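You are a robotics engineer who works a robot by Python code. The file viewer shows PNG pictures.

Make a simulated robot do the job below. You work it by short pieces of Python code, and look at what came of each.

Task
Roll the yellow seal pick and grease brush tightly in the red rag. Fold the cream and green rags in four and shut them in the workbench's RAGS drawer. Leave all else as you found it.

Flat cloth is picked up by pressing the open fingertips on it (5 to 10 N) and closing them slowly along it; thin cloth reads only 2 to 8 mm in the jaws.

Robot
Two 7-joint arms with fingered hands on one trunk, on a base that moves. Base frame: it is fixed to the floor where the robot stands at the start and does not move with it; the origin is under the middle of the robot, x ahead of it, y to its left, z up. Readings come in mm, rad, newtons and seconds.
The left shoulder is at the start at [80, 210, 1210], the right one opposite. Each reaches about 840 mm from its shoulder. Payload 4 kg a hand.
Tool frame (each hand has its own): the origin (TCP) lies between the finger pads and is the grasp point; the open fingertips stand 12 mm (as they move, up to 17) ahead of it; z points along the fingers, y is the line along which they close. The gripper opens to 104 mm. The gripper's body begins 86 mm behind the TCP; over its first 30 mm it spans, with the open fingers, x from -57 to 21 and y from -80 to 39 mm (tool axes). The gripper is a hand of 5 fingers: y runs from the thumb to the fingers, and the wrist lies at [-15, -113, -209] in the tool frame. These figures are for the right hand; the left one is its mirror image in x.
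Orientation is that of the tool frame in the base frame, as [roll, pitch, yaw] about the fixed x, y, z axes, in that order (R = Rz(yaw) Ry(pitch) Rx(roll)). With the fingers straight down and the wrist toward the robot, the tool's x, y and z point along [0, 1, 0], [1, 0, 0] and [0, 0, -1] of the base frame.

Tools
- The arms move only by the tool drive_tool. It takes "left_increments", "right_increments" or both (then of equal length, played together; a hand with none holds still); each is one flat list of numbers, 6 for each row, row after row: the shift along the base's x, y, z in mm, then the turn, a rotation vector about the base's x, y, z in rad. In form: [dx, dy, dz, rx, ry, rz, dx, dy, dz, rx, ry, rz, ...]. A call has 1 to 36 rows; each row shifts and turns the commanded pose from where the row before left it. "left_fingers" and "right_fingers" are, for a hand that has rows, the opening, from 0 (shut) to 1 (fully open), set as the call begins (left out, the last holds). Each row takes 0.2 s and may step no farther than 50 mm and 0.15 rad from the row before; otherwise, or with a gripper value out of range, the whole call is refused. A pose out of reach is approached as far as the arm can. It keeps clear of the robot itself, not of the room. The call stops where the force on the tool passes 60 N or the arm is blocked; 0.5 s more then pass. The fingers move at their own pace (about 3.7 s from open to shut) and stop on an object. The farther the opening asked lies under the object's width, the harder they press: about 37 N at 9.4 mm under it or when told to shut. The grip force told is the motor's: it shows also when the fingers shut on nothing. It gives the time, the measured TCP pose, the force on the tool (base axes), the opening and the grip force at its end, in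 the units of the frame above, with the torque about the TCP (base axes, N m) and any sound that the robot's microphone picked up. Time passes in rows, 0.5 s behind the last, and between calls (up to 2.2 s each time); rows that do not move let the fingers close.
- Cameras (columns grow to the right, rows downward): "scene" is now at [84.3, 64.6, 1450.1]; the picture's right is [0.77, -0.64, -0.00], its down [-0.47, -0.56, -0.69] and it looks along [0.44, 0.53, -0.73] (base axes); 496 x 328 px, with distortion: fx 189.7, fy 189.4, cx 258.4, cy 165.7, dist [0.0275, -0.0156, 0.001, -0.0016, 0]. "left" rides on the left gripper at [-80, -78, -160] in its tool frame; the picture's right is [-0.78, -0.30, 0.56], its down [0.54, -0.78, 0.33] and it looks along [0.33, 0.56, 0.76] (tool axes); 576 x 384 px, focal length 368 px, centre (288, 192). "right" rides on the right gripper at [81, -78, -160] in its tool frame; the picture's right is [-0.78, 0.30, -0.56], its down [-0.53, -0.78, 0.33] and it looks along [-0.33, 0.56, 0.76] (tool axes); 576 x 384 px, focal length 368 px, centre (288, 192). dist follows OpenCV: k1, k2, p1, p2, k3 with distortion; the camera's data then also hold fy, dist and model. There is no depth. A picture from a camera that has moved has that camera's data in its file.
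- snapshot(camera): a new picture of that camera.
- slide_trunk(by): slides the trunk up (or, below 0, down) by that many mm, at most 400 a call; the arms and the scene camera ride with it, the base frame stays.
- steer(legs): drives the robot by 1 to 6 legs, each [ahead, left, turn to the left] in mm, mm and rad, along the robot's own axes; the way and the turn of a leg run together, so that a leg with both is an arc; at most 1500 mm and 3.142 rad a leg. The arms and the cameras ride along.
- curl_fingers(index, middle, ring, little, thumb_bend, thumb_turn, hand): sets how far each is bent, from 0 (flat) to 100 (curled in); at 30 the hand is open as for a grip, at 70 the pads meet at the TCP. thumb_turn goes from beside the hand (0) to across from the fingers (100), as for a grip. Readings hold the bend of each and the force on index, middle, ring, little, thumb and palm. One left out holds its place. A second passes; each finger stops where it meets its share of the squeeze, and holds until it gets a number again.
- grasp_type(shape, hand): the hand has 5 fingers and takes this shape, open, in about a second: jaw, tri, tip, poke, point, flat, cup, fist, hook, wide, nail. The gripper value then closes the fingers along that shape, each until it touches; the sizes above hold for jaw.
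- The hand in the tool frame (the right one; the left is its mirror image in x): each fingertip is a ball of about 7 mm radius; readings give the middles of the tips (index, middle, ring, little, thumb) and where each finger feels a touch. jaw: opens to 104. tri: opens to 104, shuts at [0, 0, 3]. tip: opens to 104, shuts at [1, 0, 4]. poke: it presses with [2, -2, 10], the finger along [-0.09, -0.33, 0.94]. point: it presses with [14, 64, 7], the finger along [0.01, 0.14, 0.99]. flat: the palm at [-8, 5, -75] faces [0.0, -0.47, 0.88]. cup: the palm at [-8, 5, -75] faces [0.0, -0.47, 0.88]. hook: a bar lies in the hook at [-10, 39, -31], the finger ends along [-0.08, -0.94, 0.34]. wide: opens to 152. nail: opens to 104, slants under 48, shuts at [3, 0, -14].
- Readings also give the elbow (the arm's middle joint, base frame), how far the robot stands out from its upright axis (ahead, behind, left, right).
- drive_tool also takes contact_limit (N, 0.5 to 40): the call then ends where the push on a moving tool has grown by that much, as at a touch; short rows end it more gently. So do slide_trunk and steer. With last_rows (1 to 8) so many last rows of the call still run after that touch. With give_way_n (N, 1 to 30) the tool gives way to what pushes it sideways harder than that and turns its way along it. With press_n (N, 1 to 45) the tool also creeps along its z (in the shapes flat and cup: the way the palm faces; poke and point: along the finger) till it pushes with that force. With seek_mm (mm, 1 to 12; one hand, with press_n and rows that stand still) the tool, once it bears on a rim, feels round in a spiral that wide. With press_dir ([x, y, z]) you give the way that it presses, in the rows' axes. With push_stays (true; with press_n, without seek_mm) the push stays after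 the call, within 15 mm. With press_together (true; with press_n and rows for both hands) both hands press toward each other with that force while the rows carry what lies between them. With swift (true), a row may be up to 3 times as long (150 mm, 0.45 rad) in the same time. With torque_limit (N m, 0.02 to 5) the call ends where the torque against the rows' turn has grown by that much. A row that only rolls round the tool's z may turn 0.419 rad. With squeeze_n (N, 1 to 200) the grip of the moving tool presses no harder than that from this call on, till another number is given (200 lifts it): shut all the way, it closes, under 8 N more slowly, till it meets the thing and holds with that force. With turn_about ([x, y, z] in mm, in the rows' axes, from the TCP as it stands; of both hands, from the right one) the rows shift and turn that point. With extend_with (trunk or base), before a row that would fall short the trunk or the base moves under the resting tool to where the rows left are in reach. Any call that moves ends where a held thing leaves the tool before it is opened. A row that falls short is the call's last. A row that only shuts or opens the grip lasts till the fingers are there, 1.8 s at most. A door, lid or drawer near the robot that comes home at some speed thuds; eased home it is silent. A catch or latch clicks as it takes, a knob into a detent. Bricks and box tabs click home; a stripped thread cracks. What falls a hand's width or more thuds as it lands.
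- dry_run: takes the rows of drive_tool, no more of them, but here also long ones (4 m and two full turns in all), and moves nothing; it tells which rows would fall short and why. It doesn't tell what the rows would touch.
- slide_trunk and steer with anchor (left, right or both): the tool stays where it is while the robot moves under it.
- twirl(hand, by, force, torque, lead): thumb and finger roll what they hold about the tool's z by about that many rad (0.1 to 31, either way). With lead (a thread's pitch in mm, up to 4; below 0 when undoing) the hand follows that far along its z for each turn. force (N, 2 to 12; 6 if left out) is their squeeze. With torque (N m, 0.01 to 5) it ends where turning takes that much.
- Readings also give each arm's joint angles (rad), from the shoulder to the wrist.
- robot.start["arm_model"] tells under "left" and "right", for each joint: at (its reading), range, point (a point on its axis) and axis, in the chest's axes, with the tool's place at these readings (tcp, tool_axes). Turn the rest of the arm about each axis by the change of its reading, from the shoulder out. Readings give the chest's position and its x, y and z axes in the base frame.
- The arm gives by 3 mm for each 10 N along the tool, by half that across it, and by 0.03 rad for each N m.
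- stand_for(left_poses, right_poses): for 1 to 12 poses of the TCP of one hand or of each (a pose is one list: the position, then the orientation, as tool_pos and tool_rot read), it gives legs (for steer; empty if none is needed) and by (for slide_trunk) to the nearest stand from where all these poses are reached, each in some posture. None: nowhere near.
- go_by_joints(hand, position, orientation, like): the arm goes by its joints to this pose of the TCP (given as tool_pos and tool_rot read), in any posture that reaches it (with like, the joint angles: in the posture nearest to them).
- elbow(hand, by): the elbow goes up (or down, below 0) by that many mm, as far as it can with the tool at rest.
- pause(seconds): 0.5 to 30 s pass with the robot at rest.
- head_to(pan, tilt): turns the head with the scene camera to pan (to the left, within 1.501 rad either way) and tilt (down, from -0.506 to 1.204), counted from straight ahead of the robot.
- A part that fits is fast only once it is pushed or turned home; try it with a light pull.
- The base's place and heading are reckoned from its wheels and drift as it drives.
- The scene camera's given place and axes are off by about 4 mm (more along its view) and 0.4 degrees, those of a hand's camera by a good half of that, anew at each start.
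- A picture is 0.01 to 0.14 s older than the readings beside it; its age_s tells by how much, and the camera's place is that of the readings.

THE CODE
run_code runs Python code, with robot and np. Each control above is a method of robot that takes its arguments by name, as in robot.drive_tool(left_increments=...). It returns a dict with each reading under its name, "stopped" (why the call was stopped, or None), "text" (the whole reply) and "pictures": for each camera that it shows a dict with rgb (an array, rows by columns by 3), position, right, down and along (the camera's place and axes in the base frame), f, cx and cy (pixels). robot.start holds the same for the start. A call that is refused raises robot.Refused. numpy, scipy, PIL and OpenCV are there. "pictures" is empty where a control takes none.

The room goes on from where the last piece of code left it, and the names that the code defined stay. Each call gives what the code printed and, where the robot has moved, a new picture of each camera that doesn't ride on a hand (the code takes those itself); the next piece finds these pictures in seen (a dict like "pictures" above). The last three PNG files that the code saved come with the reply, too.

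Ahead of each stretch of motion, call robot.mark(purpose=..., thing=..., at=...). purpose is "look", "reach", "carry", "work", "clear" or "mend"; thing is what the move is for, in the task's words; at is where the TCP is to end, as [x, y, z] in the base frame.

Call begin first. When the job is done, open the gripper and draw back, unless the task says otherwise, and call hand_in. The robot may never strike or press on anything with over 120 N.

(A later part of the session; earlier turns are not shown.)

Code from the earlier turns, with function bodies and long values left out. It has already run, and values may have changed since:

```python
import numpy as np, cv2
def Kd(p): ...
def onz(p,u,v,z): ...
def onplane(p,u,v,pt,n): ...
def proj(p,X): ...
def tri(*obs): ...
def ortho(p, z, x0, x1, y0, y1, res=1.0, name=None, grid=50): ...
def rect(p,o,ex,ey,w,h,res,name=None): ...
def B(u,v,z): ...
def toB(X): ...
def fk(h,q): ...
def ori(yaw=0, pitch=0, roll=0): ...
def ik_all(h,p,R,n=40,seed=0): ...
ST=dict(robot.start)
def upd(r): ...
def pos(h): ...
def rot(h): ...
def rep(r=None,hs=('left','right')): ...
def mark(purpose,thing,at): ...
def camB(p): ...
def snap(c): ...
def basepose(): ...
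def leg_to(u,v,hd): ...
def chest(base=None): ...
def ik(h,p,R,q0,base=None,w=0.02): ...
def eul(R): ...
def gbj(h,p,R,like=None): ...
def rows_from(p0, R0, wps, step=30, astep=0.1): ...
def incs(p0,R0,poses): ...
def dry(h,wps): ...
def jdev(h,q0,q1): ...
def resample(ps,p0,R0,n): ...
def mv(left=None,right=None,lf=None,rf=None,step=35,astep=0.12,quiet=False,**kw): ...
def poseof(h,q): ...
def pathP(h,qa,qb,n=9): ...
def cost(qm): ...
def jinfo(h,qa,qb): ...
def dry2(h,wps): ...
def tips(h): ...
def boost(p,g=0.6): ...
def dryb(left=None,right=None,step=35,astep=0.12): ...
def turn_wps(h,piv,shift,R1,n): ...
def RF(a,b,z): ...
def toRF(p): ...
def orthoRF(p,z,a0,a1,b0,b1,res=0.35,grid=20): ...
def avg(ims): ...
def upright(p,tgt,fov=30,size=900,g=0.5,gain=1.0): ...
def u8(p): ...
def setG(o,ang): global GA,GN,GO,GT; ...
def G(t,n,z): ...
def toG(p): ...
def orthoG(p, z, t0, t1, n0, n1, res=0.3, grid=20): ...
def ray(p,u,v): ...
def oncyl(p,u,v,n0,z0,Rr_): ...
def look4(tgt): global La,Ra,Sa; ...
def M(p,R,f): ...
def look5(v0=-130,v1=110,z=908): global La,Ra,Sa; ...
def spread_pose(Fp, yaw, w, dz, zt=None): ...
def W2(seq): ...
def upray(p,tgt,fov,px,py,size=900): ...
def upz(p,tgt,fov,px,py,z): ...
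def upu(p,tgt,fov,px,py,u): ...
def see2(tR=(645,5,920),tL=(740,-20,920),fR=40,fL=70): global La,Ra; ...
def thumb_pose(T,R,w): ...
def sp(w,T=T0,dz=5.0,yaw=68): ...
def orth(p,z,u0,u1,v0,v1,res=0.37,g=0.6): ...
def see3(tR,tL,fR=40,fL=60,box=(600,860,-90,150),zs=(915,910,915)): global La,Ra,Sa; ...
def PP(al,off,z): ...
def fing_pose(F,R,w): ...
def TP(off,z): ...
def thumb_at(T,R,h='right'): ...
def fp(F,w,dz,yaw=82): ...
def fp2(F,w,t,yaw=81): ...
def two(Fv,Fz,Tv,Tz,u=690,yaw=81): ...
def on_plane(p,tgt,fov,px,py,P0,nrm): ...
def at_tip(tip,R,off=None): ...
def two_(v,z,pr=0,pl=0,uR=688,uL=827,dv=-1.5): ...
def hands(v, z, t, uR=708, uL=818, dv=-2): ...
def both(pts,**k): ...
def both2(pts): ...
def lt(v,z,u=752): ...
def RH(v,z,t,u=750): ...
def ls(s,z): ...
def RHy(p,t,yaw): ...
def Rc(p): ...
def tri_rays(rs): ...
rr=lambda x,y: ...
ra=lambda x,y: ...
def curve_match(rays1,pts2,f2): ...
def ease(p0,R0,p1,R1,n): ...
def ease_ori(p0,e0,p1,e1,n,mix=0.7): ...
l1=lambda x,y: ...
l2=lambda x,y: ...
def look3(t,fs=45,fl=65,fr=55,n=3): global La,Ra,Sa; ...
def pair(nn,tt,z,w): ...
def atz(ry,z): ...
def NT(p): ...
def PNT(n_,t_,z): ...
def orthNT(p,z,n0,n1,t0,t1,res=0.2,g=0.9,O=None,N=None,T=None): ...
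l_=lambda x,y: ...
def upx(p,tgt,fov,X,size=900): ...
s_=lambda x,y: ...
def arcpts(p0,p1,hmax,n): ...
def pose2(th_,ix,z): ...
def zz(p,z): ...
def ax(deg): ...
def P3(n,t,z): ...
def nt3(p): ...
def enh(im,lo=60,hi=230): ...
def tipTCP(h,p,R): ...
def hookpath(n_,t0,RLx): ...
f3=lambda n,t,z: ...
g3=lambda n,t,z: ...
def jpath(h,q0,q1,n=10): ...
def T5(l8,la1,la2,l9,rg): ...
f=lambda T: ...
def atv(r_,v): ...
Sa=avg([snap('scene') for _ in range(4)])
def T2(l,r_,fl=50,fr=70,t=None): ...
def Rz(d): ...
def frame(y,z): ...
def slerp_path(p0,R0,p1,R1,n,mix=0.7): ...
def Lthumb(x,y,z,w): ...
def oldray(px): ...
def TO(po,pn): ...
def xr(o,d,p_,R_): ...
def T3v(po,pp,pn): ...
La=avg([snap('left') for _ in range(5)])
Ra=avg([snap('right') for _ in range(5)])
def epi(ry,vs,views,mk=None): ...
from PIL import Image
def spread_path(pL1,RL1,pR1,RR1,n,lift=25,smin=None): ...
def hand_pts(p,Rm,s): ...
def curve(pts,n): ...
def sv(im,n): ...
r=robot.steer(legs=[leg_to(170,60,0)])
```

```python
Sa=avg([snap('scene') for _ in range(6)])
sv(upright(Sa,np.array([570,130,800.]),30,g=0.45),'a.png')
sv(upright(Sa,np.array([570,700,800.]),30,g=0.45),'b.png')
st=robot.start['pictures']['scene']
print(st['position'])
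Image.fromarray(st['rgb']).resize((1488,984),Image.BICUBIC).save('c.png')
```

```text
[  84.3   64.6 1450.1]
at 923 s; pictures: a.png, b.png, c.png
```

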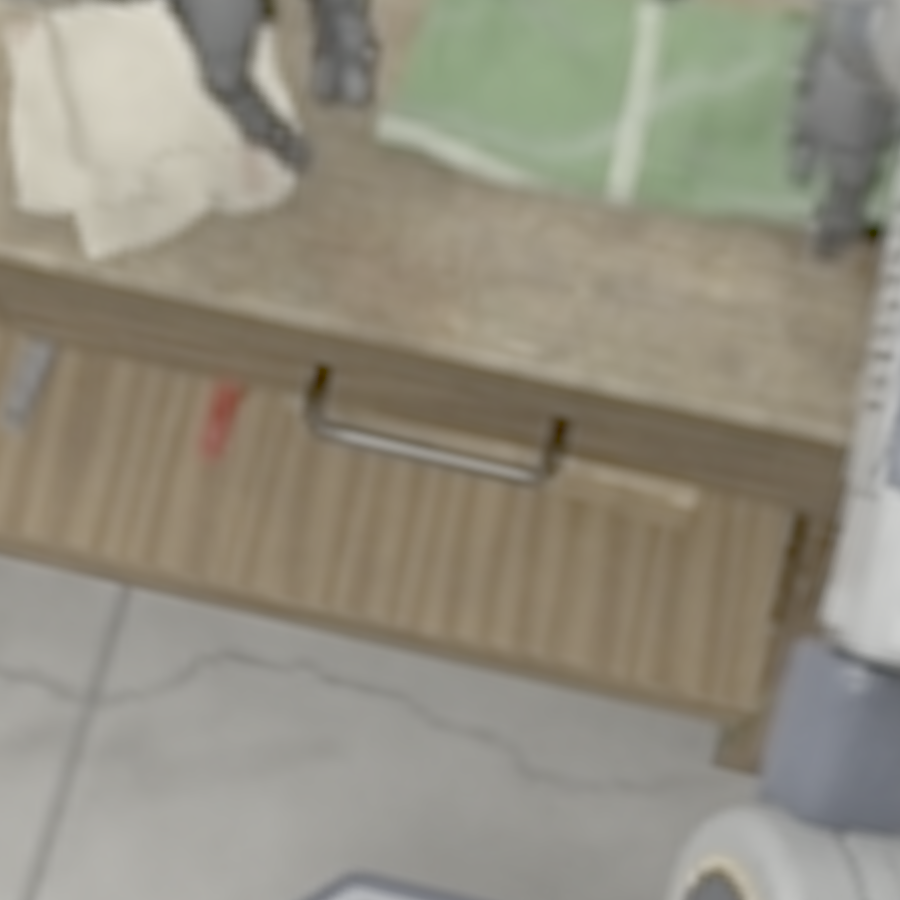

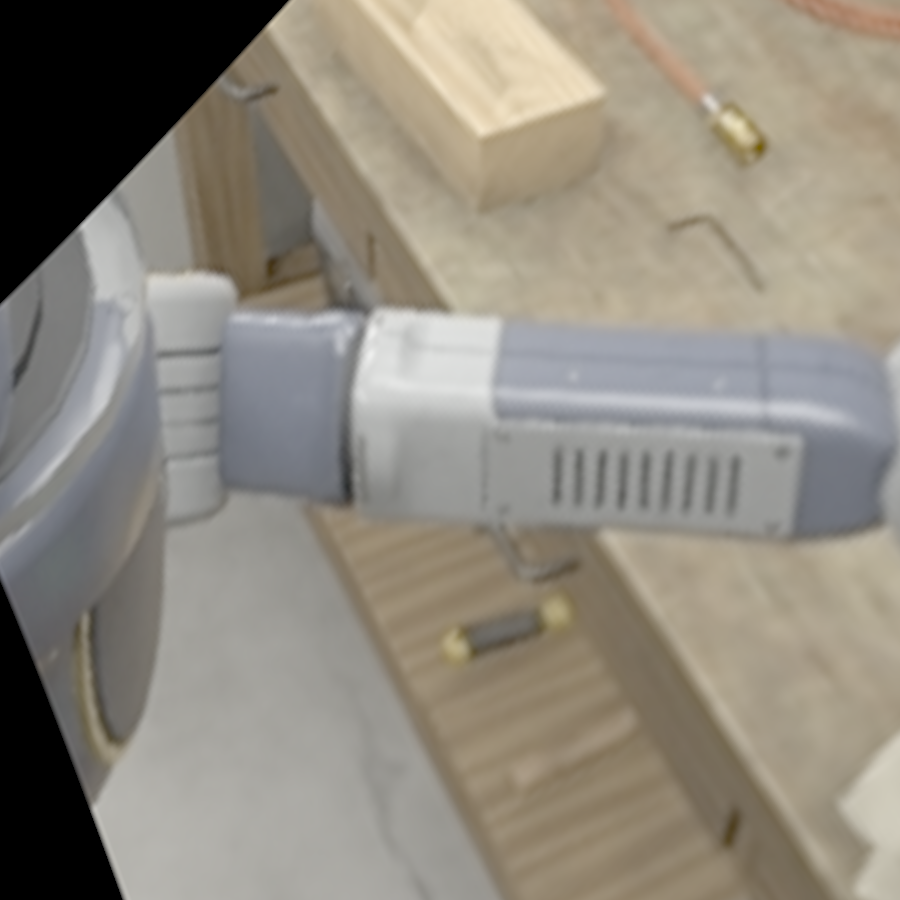

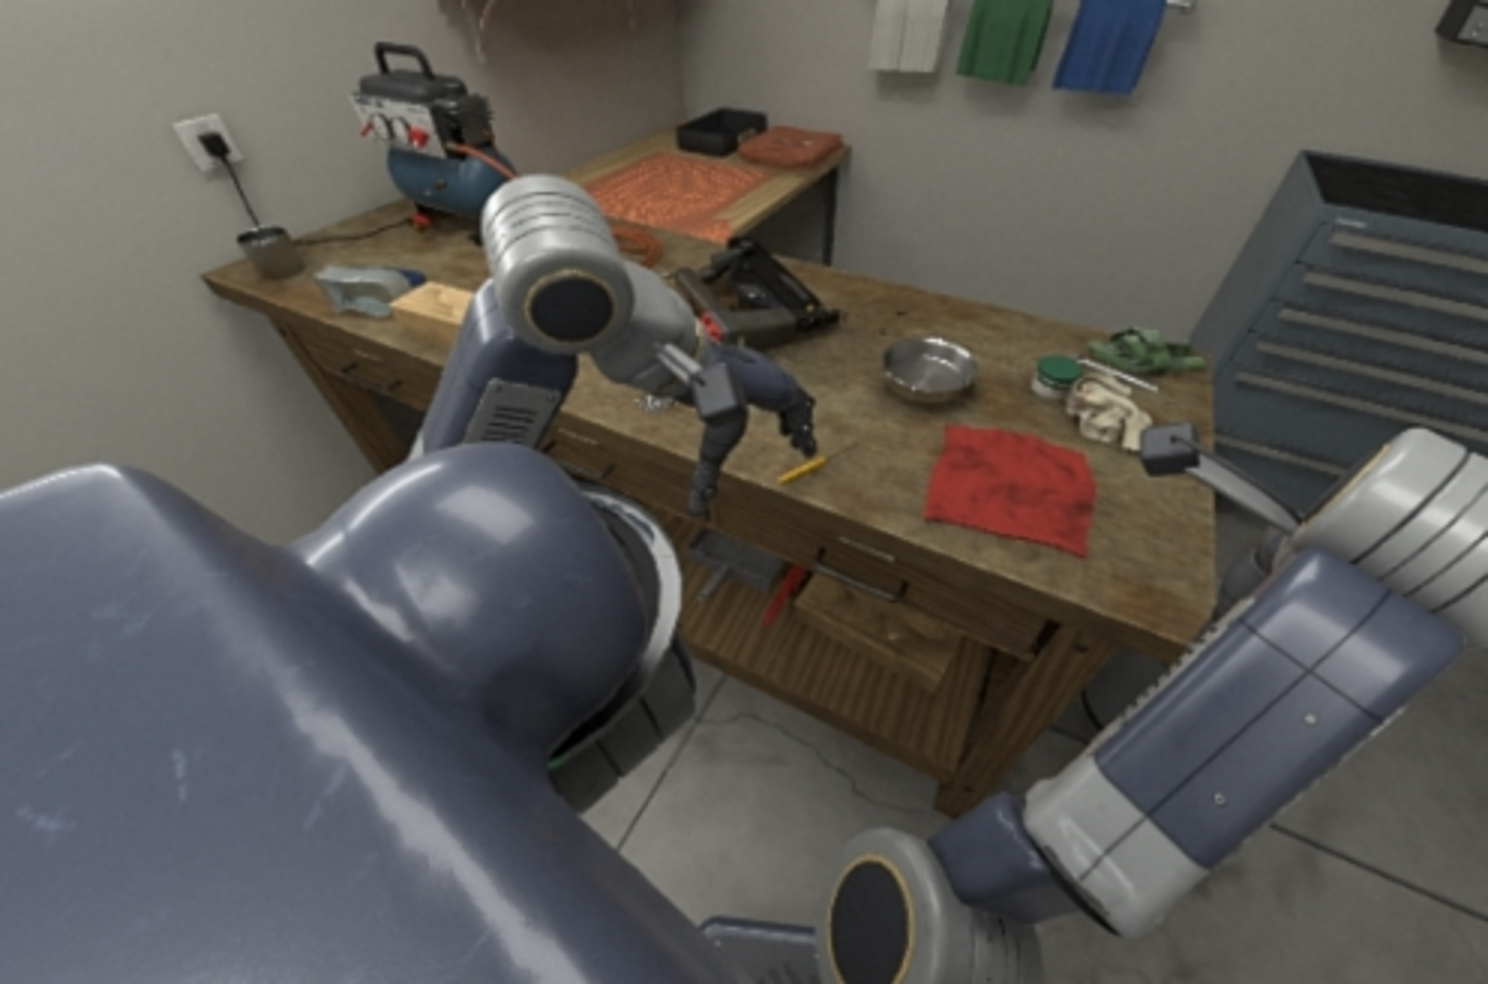

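```python
wp=slerp_path(pos('left'),rot('left'),np.array([450,140,975.]),ori(0,58,0),14)
dryb(left=wp)
mark('reach','RAGS drawer',np.array([545,126,790.]))
r=mv(left=wp,lf=0.45)
r=robot.slide_trunk(by=-140,anchor='right'); upd(r); print(r['stopped'],pos('left'),pos('right'),ST['chest position'])
tG=np.array([575,126,810.])
look3(tG,30,45,60,3)
```

```text
14 ['every row is in reach']
left p [450.6 139.1 975.2] z [ 0.85 -0.   -0.53] y [0.53 0.01 0.85] F [1.5 2.5 0.9] w 46.6 gf 0.0 ff [0.0, 0.0, 0.0, 0.0, 0.0, 0.0] elb [  20.  311. 1159.] q [-0.14 -0.82 -0.44  1.64  0.49  1.   -0.66]
  > left joints allow a turn about the tool's z of: [3.665, -0.873]
None [450.91  139.244 835.6  ] [642.032 -18.395 980.7  ] [131.9, 119.2, 1211.9]
at 931 s; pictures: scene, a.png, b.png, c.png
```

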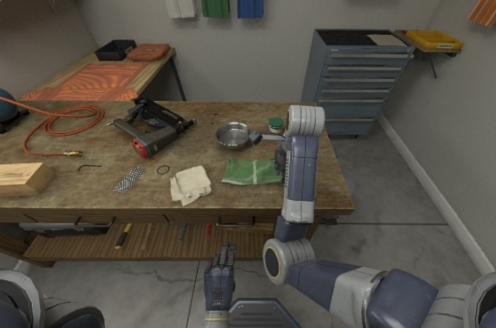

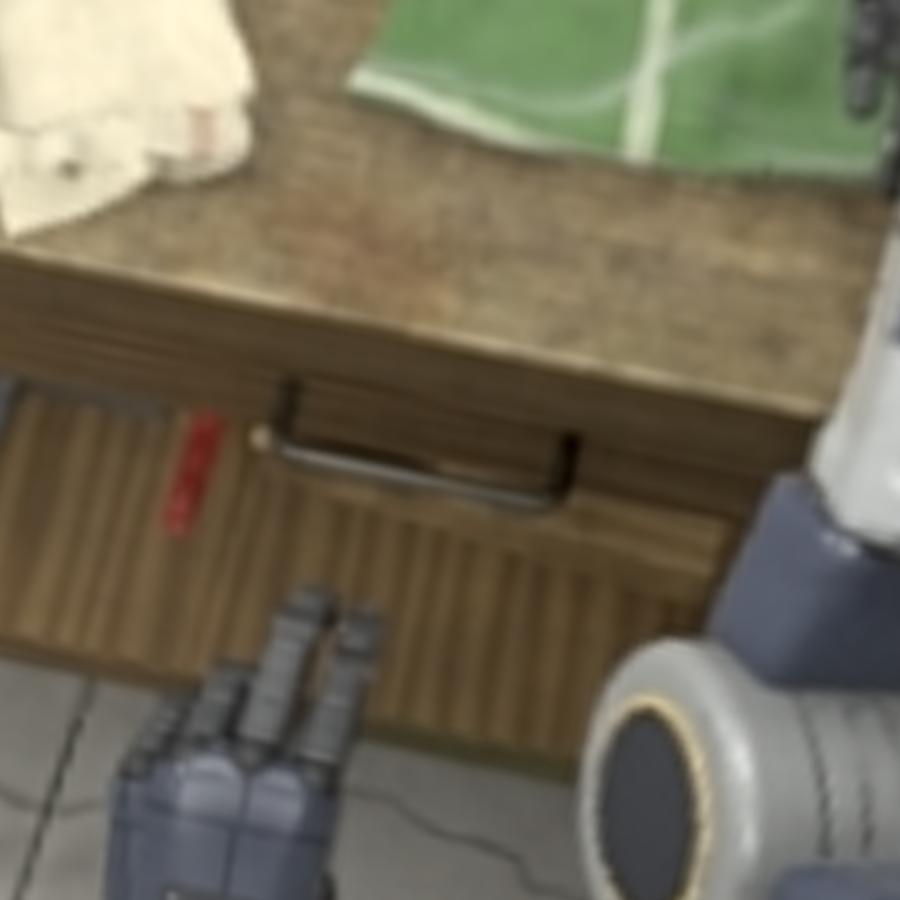

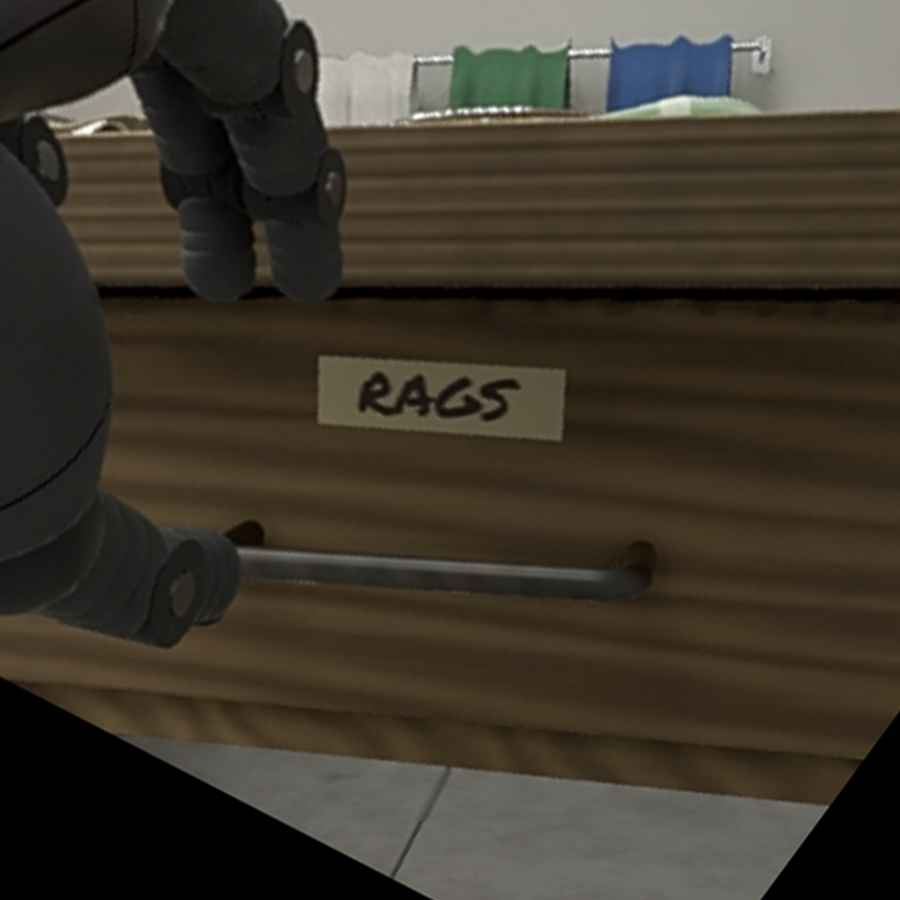

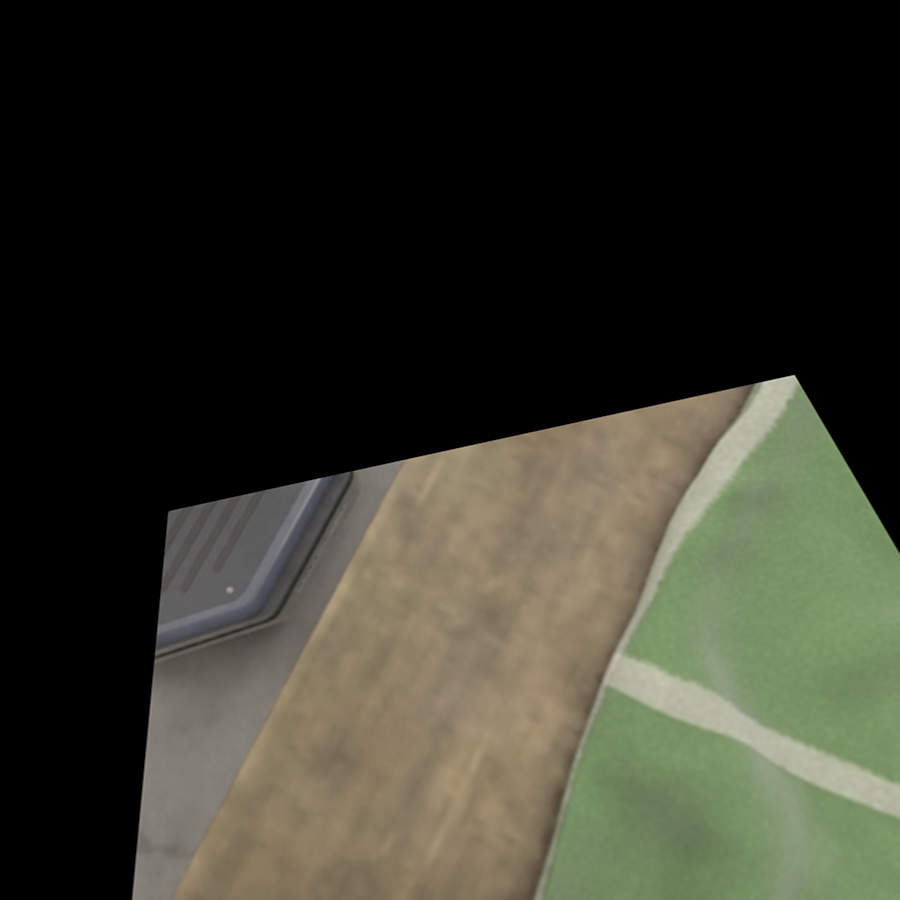

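```python
for nm,l,s in [('Rpost',(640,555),(572,440)),('Rcorner',(625,587),(555,503)),('Lpost',(248,533),(293,385)),('mid',(430,573),(415,477))]:
    print(nm,tri_rays([upray(La,tG,45,*l),upray(Sa,tG,30,*s)]))
def atu(ray,u):
    o,d=ray; return o+d*(u-o[0])/d[0]
for nm,l in [('top edge',(600,119)),('top under',(600,286)),('front top',(600,300)),('front bottom',(600,733)),('below',(600,783))]:
    print(nm,[atu(upray(La,tG,45,*l),u).round(1) for u in (573,595,610)])
print(atz(upray(Sa,tG,30,450,335),900),atz(upray(Sa,tG,30,100,262),900),atz(upray(Sa,tG,30,800,411),900))
print(atz(upray(Ra,tG,60,400,462),900),atz(upray(Ra,tG,60,180,890),900))
```

```text
Rpost (array([608.6,  75. , 773.6]), [2.3, 2.3])
Rcorner (array([577.5,  77.1, 771.7]), [1.7, 1.7])
Lpost (array([608.7, 204.9, 774. ]), [1.5, 1.5])
mid (array([577.1, 137.3, 772.4]), [4.8, 4.8])
top edge [array([573. ,  84.7, 900.2]), array([595. ,  86.6, 903.4]), array([610. ,  87.9, 905.7])]
top under [array([573. ,  83.8, 856.4]), array([595. ,  85.7, 856.4]), array([610. ,  86.9, 856.5])]
front top [array([573. ,  83.7, 852.7]), array([595. ,  85.6, 852.4]), array([610. ,  86.8, 852.3])]
front bottom [array([573. ,  81.2, 729.4]), array([595. ,  82.9, 720.1]), array([610. ,  84. , 713.7])]
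below [array([573. ,  80.9, 714.2]), array([595. ,  82.6, 703.8]), array([610. ,  83.7, 696.6])]
[579.6 126.8 900. ] [581.7 264.9 900. ] [576.3  -5.6 900. ]
[570.8  97.3 900. ] [572.2 -48.8 900. ]
at 931 s; pictures: none, as the robot has not moved
```

```python
for vH,e1,e2 in [(140,(0,68,0),(0,68,0)),(150,(0,68,0),(0,68,0)),(150,(0,68,0),(0,45,0)),(150,(0,60,0),(0,35,0))]:
    Rh=ori(*e1); H=np.array([571,vH,773.])+4*Rh[:,2]
    wp=[(H-60*Rh[:,2],Rh,4),(H,Rh,3)]+slerp_path(H,Rh,H-np.array([235,0,0]),ori(*e2),20)
    print(vH,e1,e2); dryb(left=wp)
```

```text
140 (0, 68, 0) (0, 68, 0)
27 ["left hand would fall short: row 23, 24, 25, 26, 27 (row 23: the arm would meet the robot's body; short by 5.0 mm and 0.0 rad; no clear posture reaches the last pose from here; it does with the base -71.0 mm ahead and 71.0 to the left; it does with the tool turned by [0.0, -0.192, -0.175] rad about the base axes; with extend_with the robot looks for a place from which the rows are in reach)"]
150 (0, 68, 0) (0, 68, 0)
27 ["left hand would fall short: row 24, 25, 26, 27 (row 24: the arm would meet the robot's body; short by 9.0 mm and 0.0 rad; no clear posture reaches the last pose from here; it does with the base -71.0 mm ahead and 71.0 to the left; it does with the tool turned by [0.0, -0.192, -0.175] rad about the base axes; with extend_with the robot looks for a place from which the rows are in reach)"]
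150 (0, 68, 0) (0, 45, 0)
27 ["left hand would fall short: row 24, 25, 26, 27 (row 24: the arm would meet the robot's body; short by 4.0 mm and 0.0 rad; no clear posture reaches the last pose from here; it does with the base -71.0 mm ahead and 71.0 to the left; it does with the tool turned by [-0.105, 0.244, 0.0] rad about the base axes; with extend_with the robot looks for a place from which the rows are in reach)"]
150 (0, 60, 0) (0, 35, 0)
27 ["left hand would fall short: row 26, 27 (row 26: the arm would meet the robot's body; short by 4.0 mm and 0.0 rad; no clear posture reaches the last pose from here; it does with the base -71.0 mm ahead and 71.0 to the left; it does with the tool turned by [-0.105, 0.244, 0.0] rad about the base axes; with extend_with the robot looks for a place from which the rows are in reach)"]
at 931 s; pictures: scene
```

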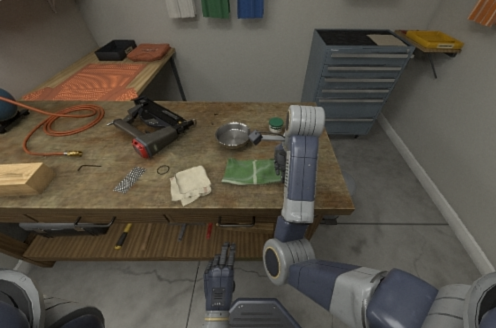

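```python
print({k:ST[k] for k in ST if 'elbow' in k})
for vH,e1,e2 in [(150,(-12,66,0),(-12,66,0)),(150,(-18,66,0),(-18,66,0)),(150,(-14,66,0),(-14,55,0))]:
    Rh=ori(*e1); H=np.array([571,vH,773.])+4*Rh[:,2]
    wp=[(H-60*Rh[:,2],Rh,4),(H,Rh,3)]+slerp_path(H,Rh,H-np.array([255,0,0]),ori(*e2),20)
    print(vH,e1,e2,(H+Rh@np.array([15,-113,-209])).round()); dryb(left=wp)
```

```text
{'left_elbow': [-101.0, 296.0, 1019.0], 'right_elbow': [372.0, 141.0, 993.0]}
150 (-12, 66, 0) (-12, 66, 0) [346. 213. 753.]
27 ['every row is in reach']
150 (-18, 66, 0) (-18, 66, 0) [354. 236. 753.]
27 ['every row is in reach']
150 (-14, 66, 0) (-14, 55, 0) [348. 221. 753.]
27 ['every row is in reach']
at 931 s; pictures: scene
```

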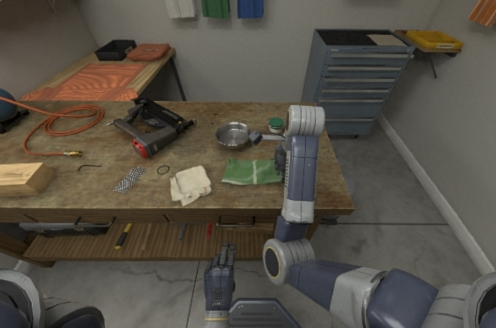

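```python
Rh=ori(-12,66,0); H=np.array([571,142,773.])+4*Rh[:,2]
L0=La; t0=tG.copy()
mark('reach','RAGS drawer',H)
r=mv(left=slerp_path(pos('left'),rot('left'),H-42*Rh[:,2],Rh,7),lf=0.33)
tG=np.array([580,115,780.])
look3(tG,25,40,60,3)
```

```text
left p [536.9 148.9 788. ] z [ 0.89 -0.19 -0.41] y [ 0.4  -0.09  0.91] F [-0.8  1.3  1.5] w 33.8 gf 0.0 ff [0.0, 0.0, 0.0, 0.0, 0.0, 0.0] elb [104. 336. 955.] q [-0.42 -0.48 -0.1   1.32  0.34  1.01 -0.31]
  > left joints allow a turn about the tool's z of: [2.094, -3.142]
at 933 s; pictures: scene, a.png, b.png, c.png
```

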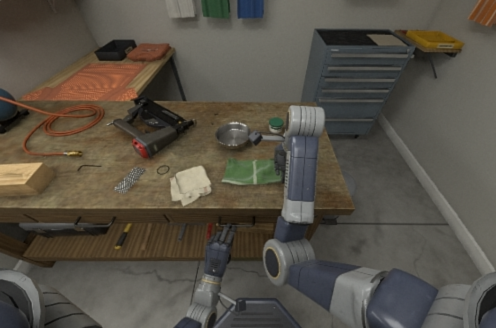

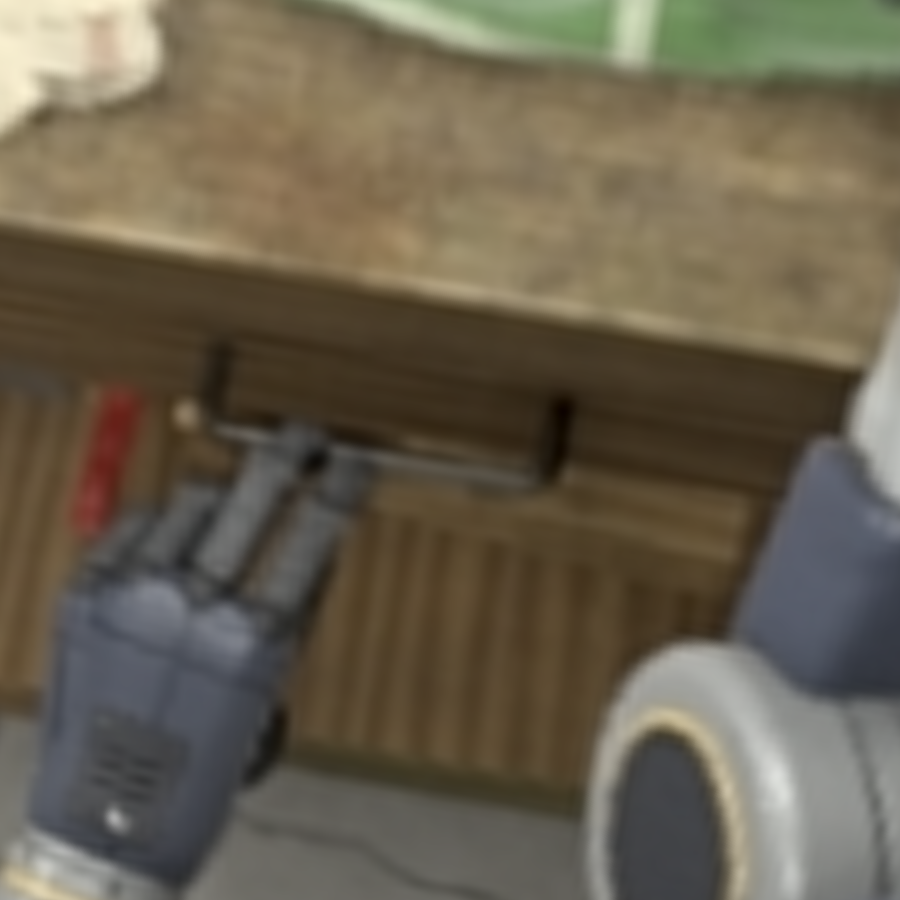

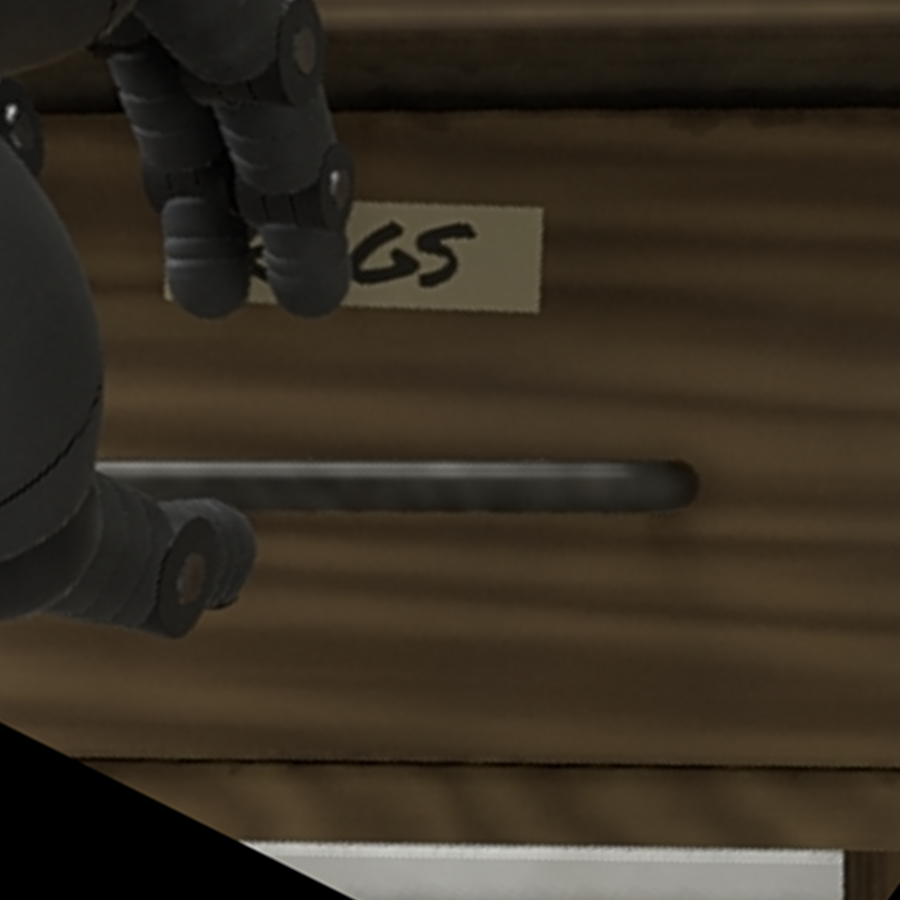

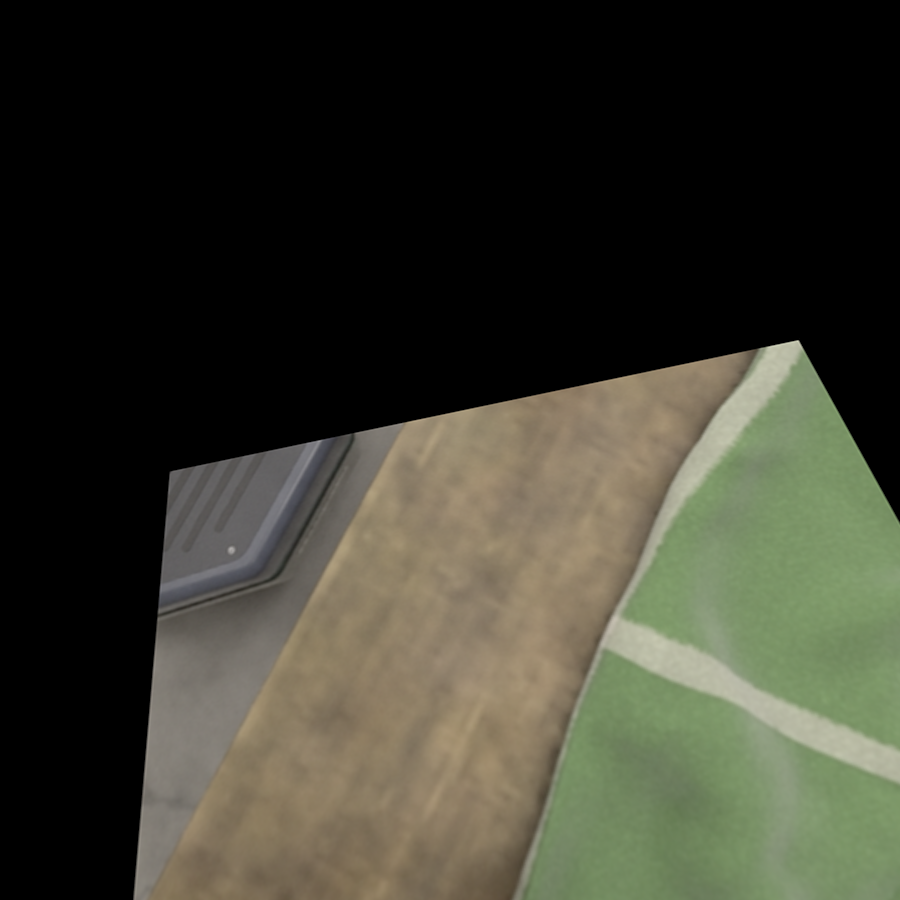

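```python
print('label TR',tri_rays([upray(L0,t0,45,566,370),upray(La,tG,40,543,209)]))
print('label BR',tri_rays([upray(L0,t0,45,562,441),upray(La,tG,40,539,313)]))
# bar: intersect the two viewing planes
def plane(p,t,f,a,b):
    r1=upray(p,t,f,*a); r2=upray(p,t,f,*b); n=np.cross(r1[1],r2[1]); n/=np.linalg.norm(n); return n,n@r1[0]
n1,d1=plane(L0,t0,45,(270,563),(580,583)); n2,d2=plane(La,tG,40,(270,487),(600,487))
for v in (100,140,180):
    print(v,np.linalg.solve(np.array([n1,n2,[0,1,0]]),[d1,d2,v]))
```

```text
label TR (array([608.3,  96.5, 830.8]), [0.3, 0.3])
label BR (array([607.7,  97.3, 808.7]), [0.2, 0.2])
100 [574.112 100.    773.142]
140 [575.355 140.    773.041]
180 [576.599 180.    772.941]
at 933 s; pictures: none, as the robot has not moved
```

```python
H=np.array([575.3,141,773.])+5*Rh[:,2]
mark('reach','RAGS drawer',H)
r=mv(left=[(H,Rh,5)],contact_limit=8)
print(r['stopped'])
if r['stopped'] is None:
    r=mv(left=[(H,Rh,7)],lf=0.0,squeeze_n=40)
    print([np.round(rot('left').T@(t-pos('left')),1) for t in tips('left')])
look3(tG,25,40,60,2)
```

```text
left p [579.8 140.5 771.1] z [ 0.89 -0.19 -0.41] y [ 0.4  -0.08  0.91] F [0.3 0.3 1.5] w 33.8 gf 0.0 ff [0.0, 0.0, 0.1, 0.0, 0.1, 0.1] elb [141. 318. 935.] q [-0.42 -0.34 -0.06  1.18  0.32  0.99 -0.27]
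  > left joints allow a turn about the tool's z of: [1.92, -2.967]
None
left p [582.7 141.2 767.9] z [ 0.89 -0.19 -0.41] y [ 0.4  -0.08  0.91] F [10.4  2.5  2.1] w 0.0 gf 36.8 ff [24.1, 10.0, 0.0, 0.0, 34.9, 0.1] elb [142. 318. 934.] q [-0.43 -0.33 -0.06  1.17  0.32  0.99 -0.26]
  > left joints allow a turn about the tool's z of: [1.92, -2.967]
[array([-9.1,  4. ,  4.2]), array([ 9.1, -5. , -0.9]), array([ 24.8,  -7.8, -64.1]), array([ 36. ,  -7.3, -70.4]), array([-1.5, -5. ,  0.5])]
at 938 s; pictures: scene, a.png, b.png, c.png
```

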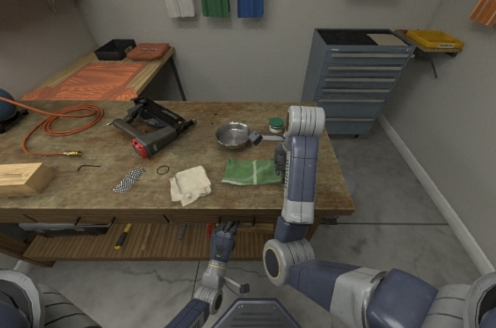

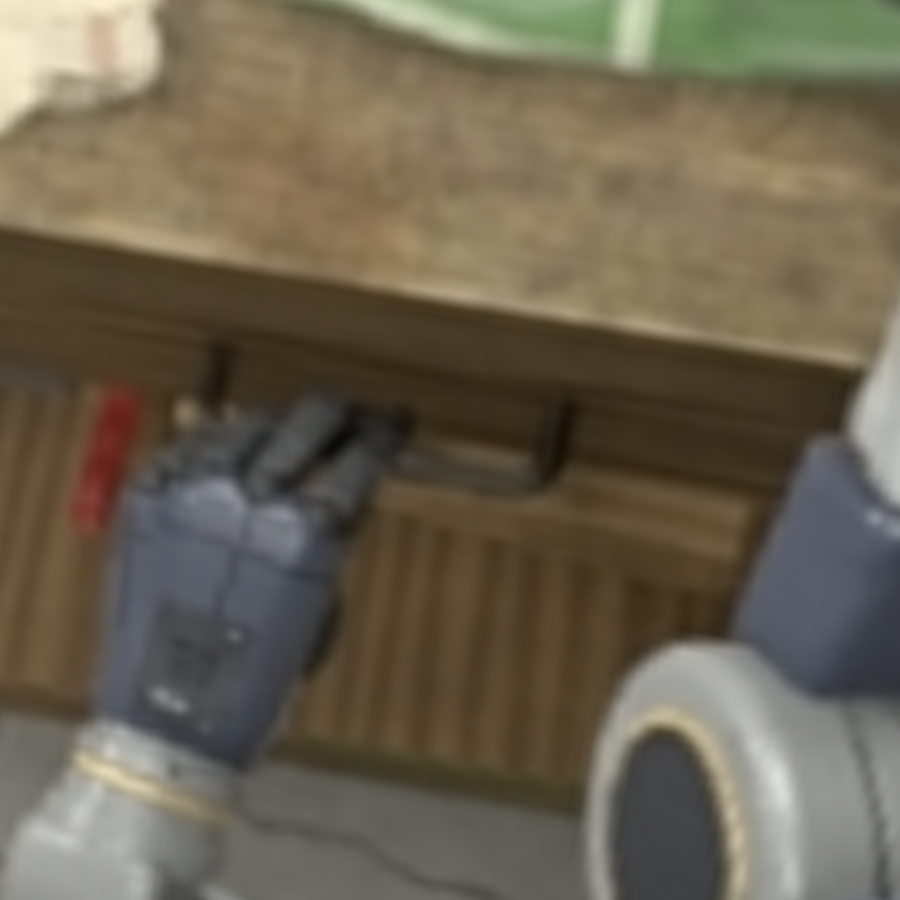

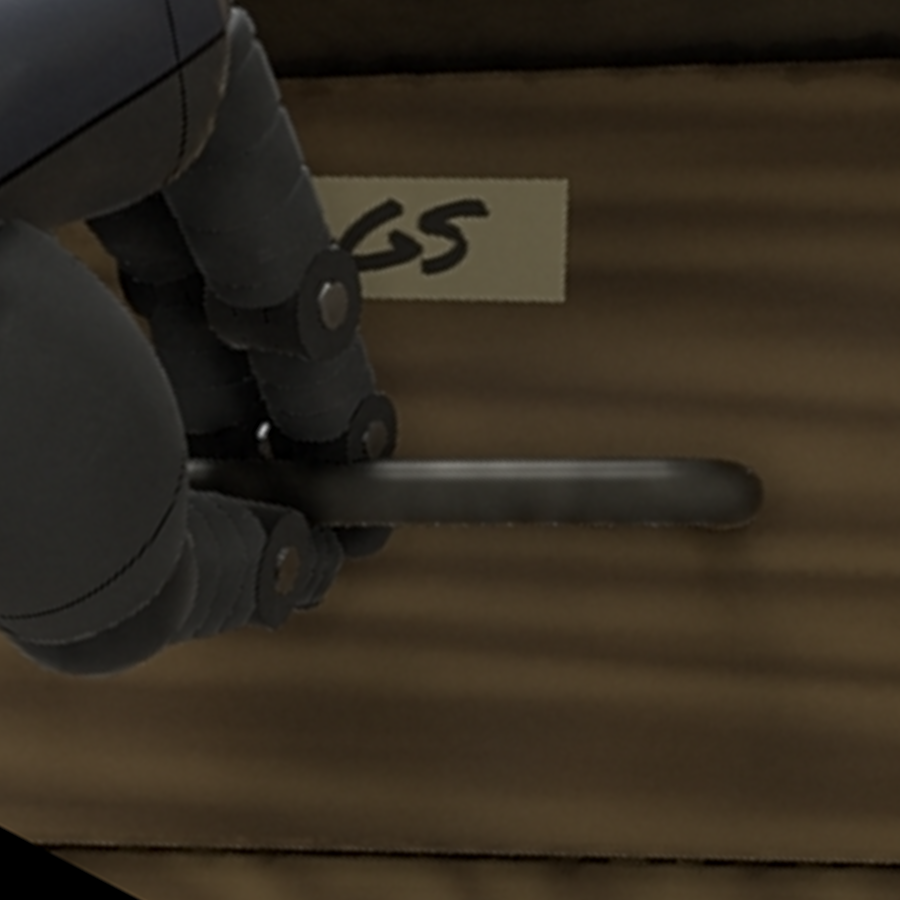

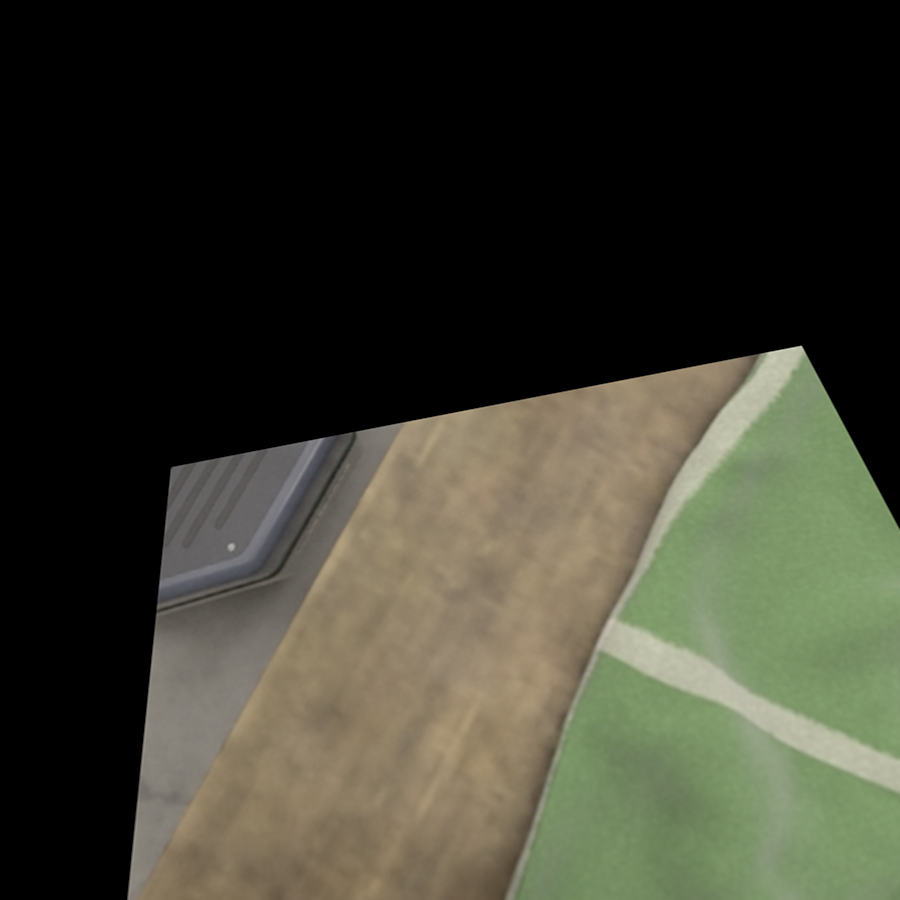

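```python
p0=pos('left')
ss=[0.25*t+0.75*(3*t*t-2*t**3) for t in np.arange(1,25)/24]
wp=[(H+np.array([-260*s,0,0]),Rh,1) for s in ss]
mark('work','RAGS drawer',H-np.array([260,0,0]))
r=mv(left=wp,give_way_n=10)
print(r['stopped']); print(r['text'][-600:])
tG=np.array([470,150,760.])
look3(tG,42,60,70,3)
```

```text
left p [322.5 141.3 768.1] z [ 0.89 -0.19 -0.41] y [ 0.4  -0.09  0.91] F [13.1  4.9 -6.7] w 0.0 gf 36.9 ff [22.8, 12.2, 0.1, 0.1, 39.4, 0.0] elb [  34.  340. 1012.] q [-0.28 -0.78 -0.42  1.09  0.28  1.56 -0.4 ]
  > left joints allow a turn about the tool's z of: [3.491, -0.175]
None
0, 0.1, 0.1, 0.0]
right_fingertips: [[8.2, 21.5, 3.8], [-9.4, 21.8, 4.1], [-24.9, -7.2, -56.2], [-36.2, -8.9, -62.0], [-0.5, -22.2, 1.6]]
right_joint angles: [-0.698, 0.81, 0.527, 1.684, -0.469, -2.014, -0.145]
right_elbow: [371.0, 141.0, 993.0]
left joints allow a turn about the tool's z of: [3.491, -0.175]
trunk travel left (down, up): [-587.0, 253.0]
robot x, y, heading: [134.8, 120.1, 0.391]
stands out: [550.0, 270.0, 360.0, 300.0]
chest position: [133.6, 121.1, 1211.9]
chest axes: [[0.9249, 0.3802, -0.0031], [-0.3802, 0.9249, -0.0013], [0.0024, 0.0024, 1.0]]
head pan, tilt: [0.002, 0.852]
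at 943 s; pictures: scene, a.png, b.png, c.png
```

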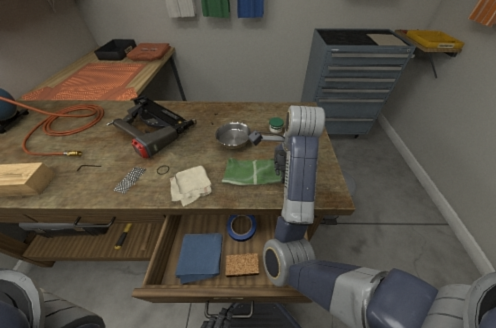

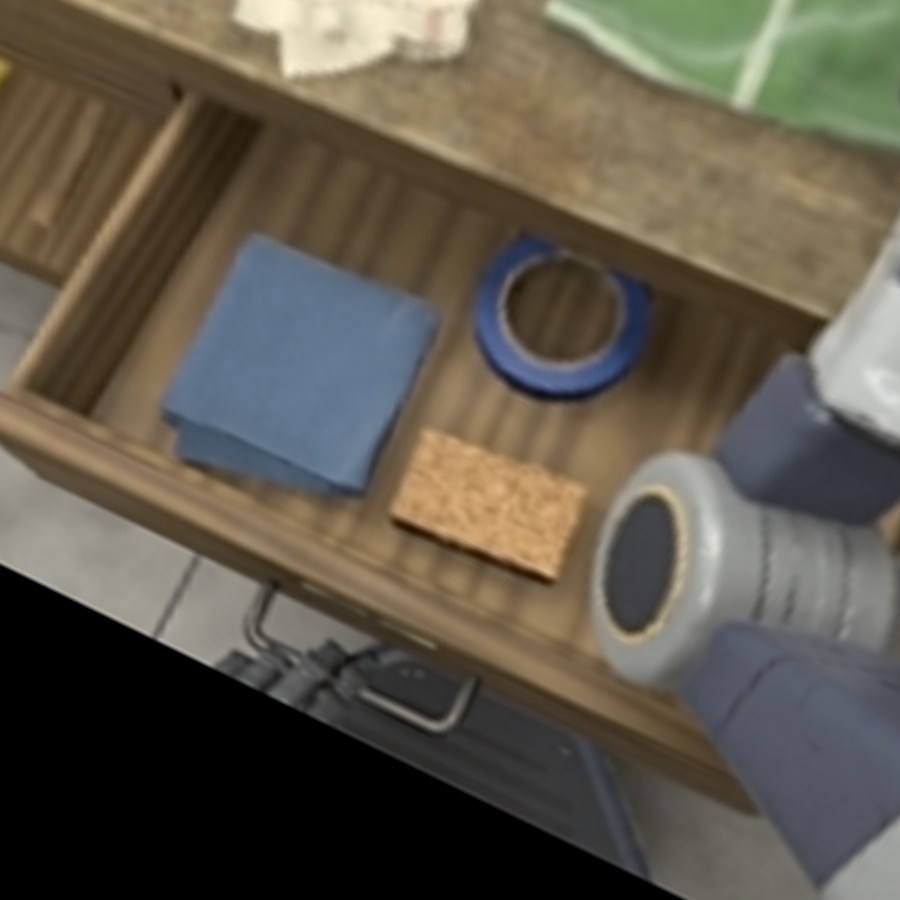

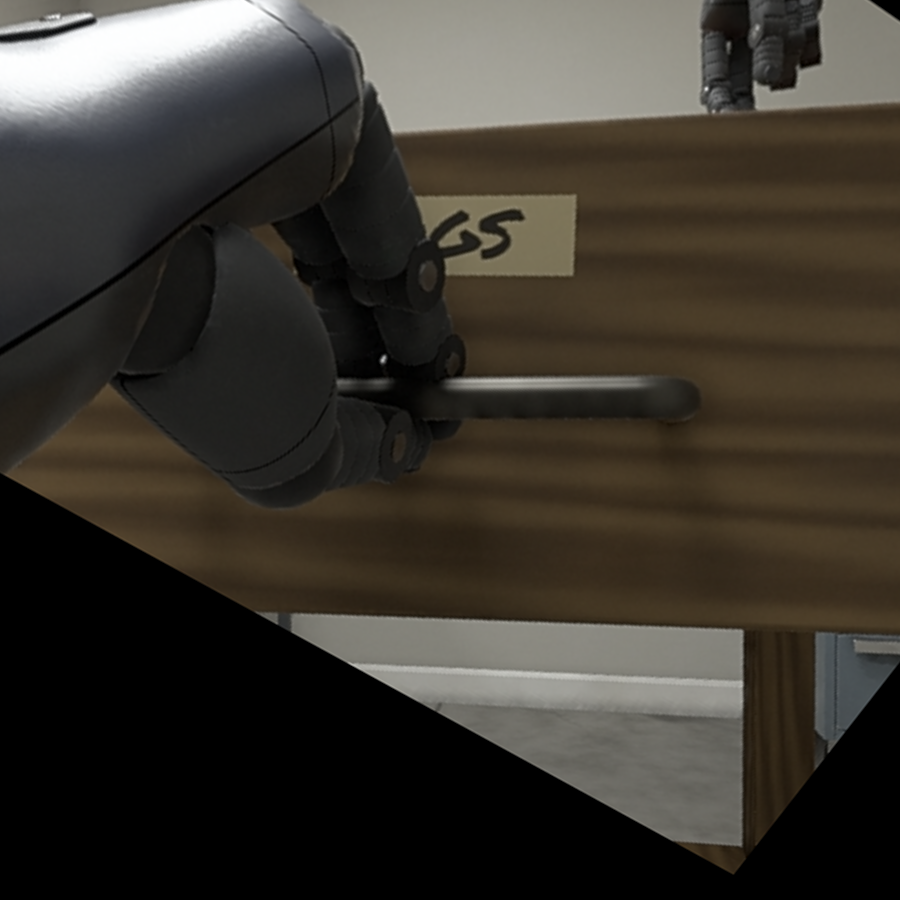

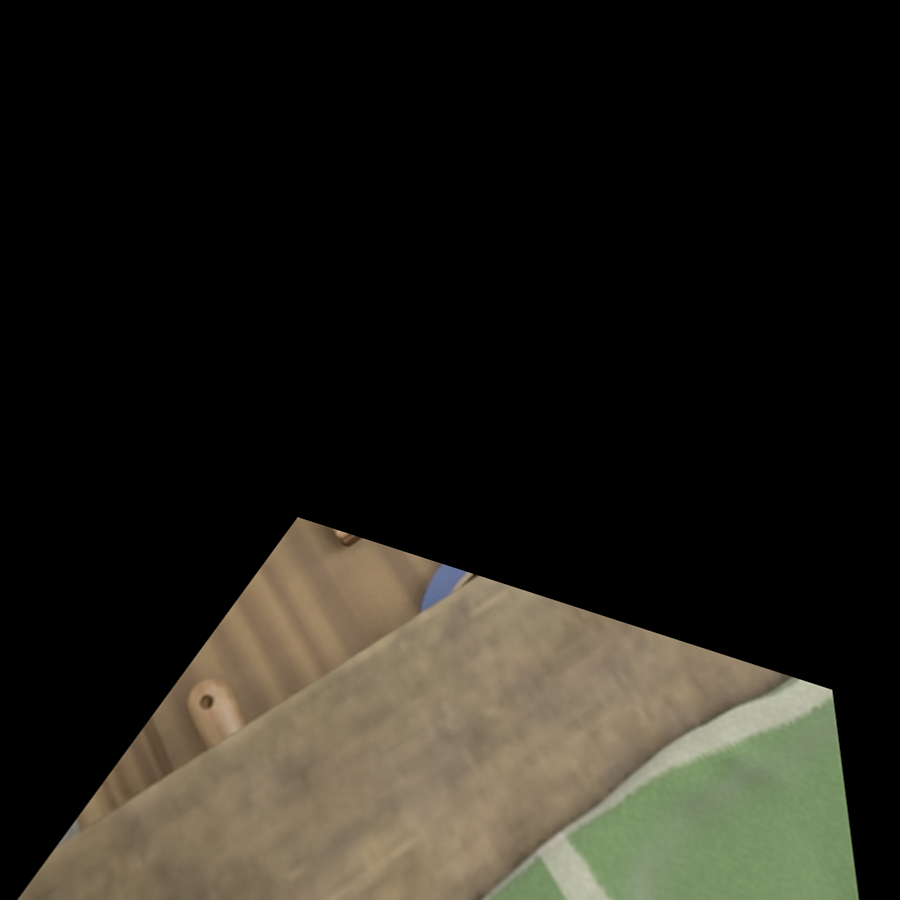

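```python
sv(orth(Sa,730,360,700,-140,420,0.6),'a.png')
sv(orth(Ra,735,360,700,-140,420,0.6),'c.png')
print('inner corner floor L-front..',[atz(upray(Sa,tG,42,*p),z).round() for p,z in [((262,122),725),((88,418),725),((190,97),840),((18,385),840),((0,397),852)]])
```

```text
inner corner floor L-front.. [array([643., 377., 725.]), array([399., 377., 725.]), array([582., 374., 840.]), array([381., 372., 840.]), array([368., 371., 852.])]
at 943 s; pictures: a.png, c.png
```

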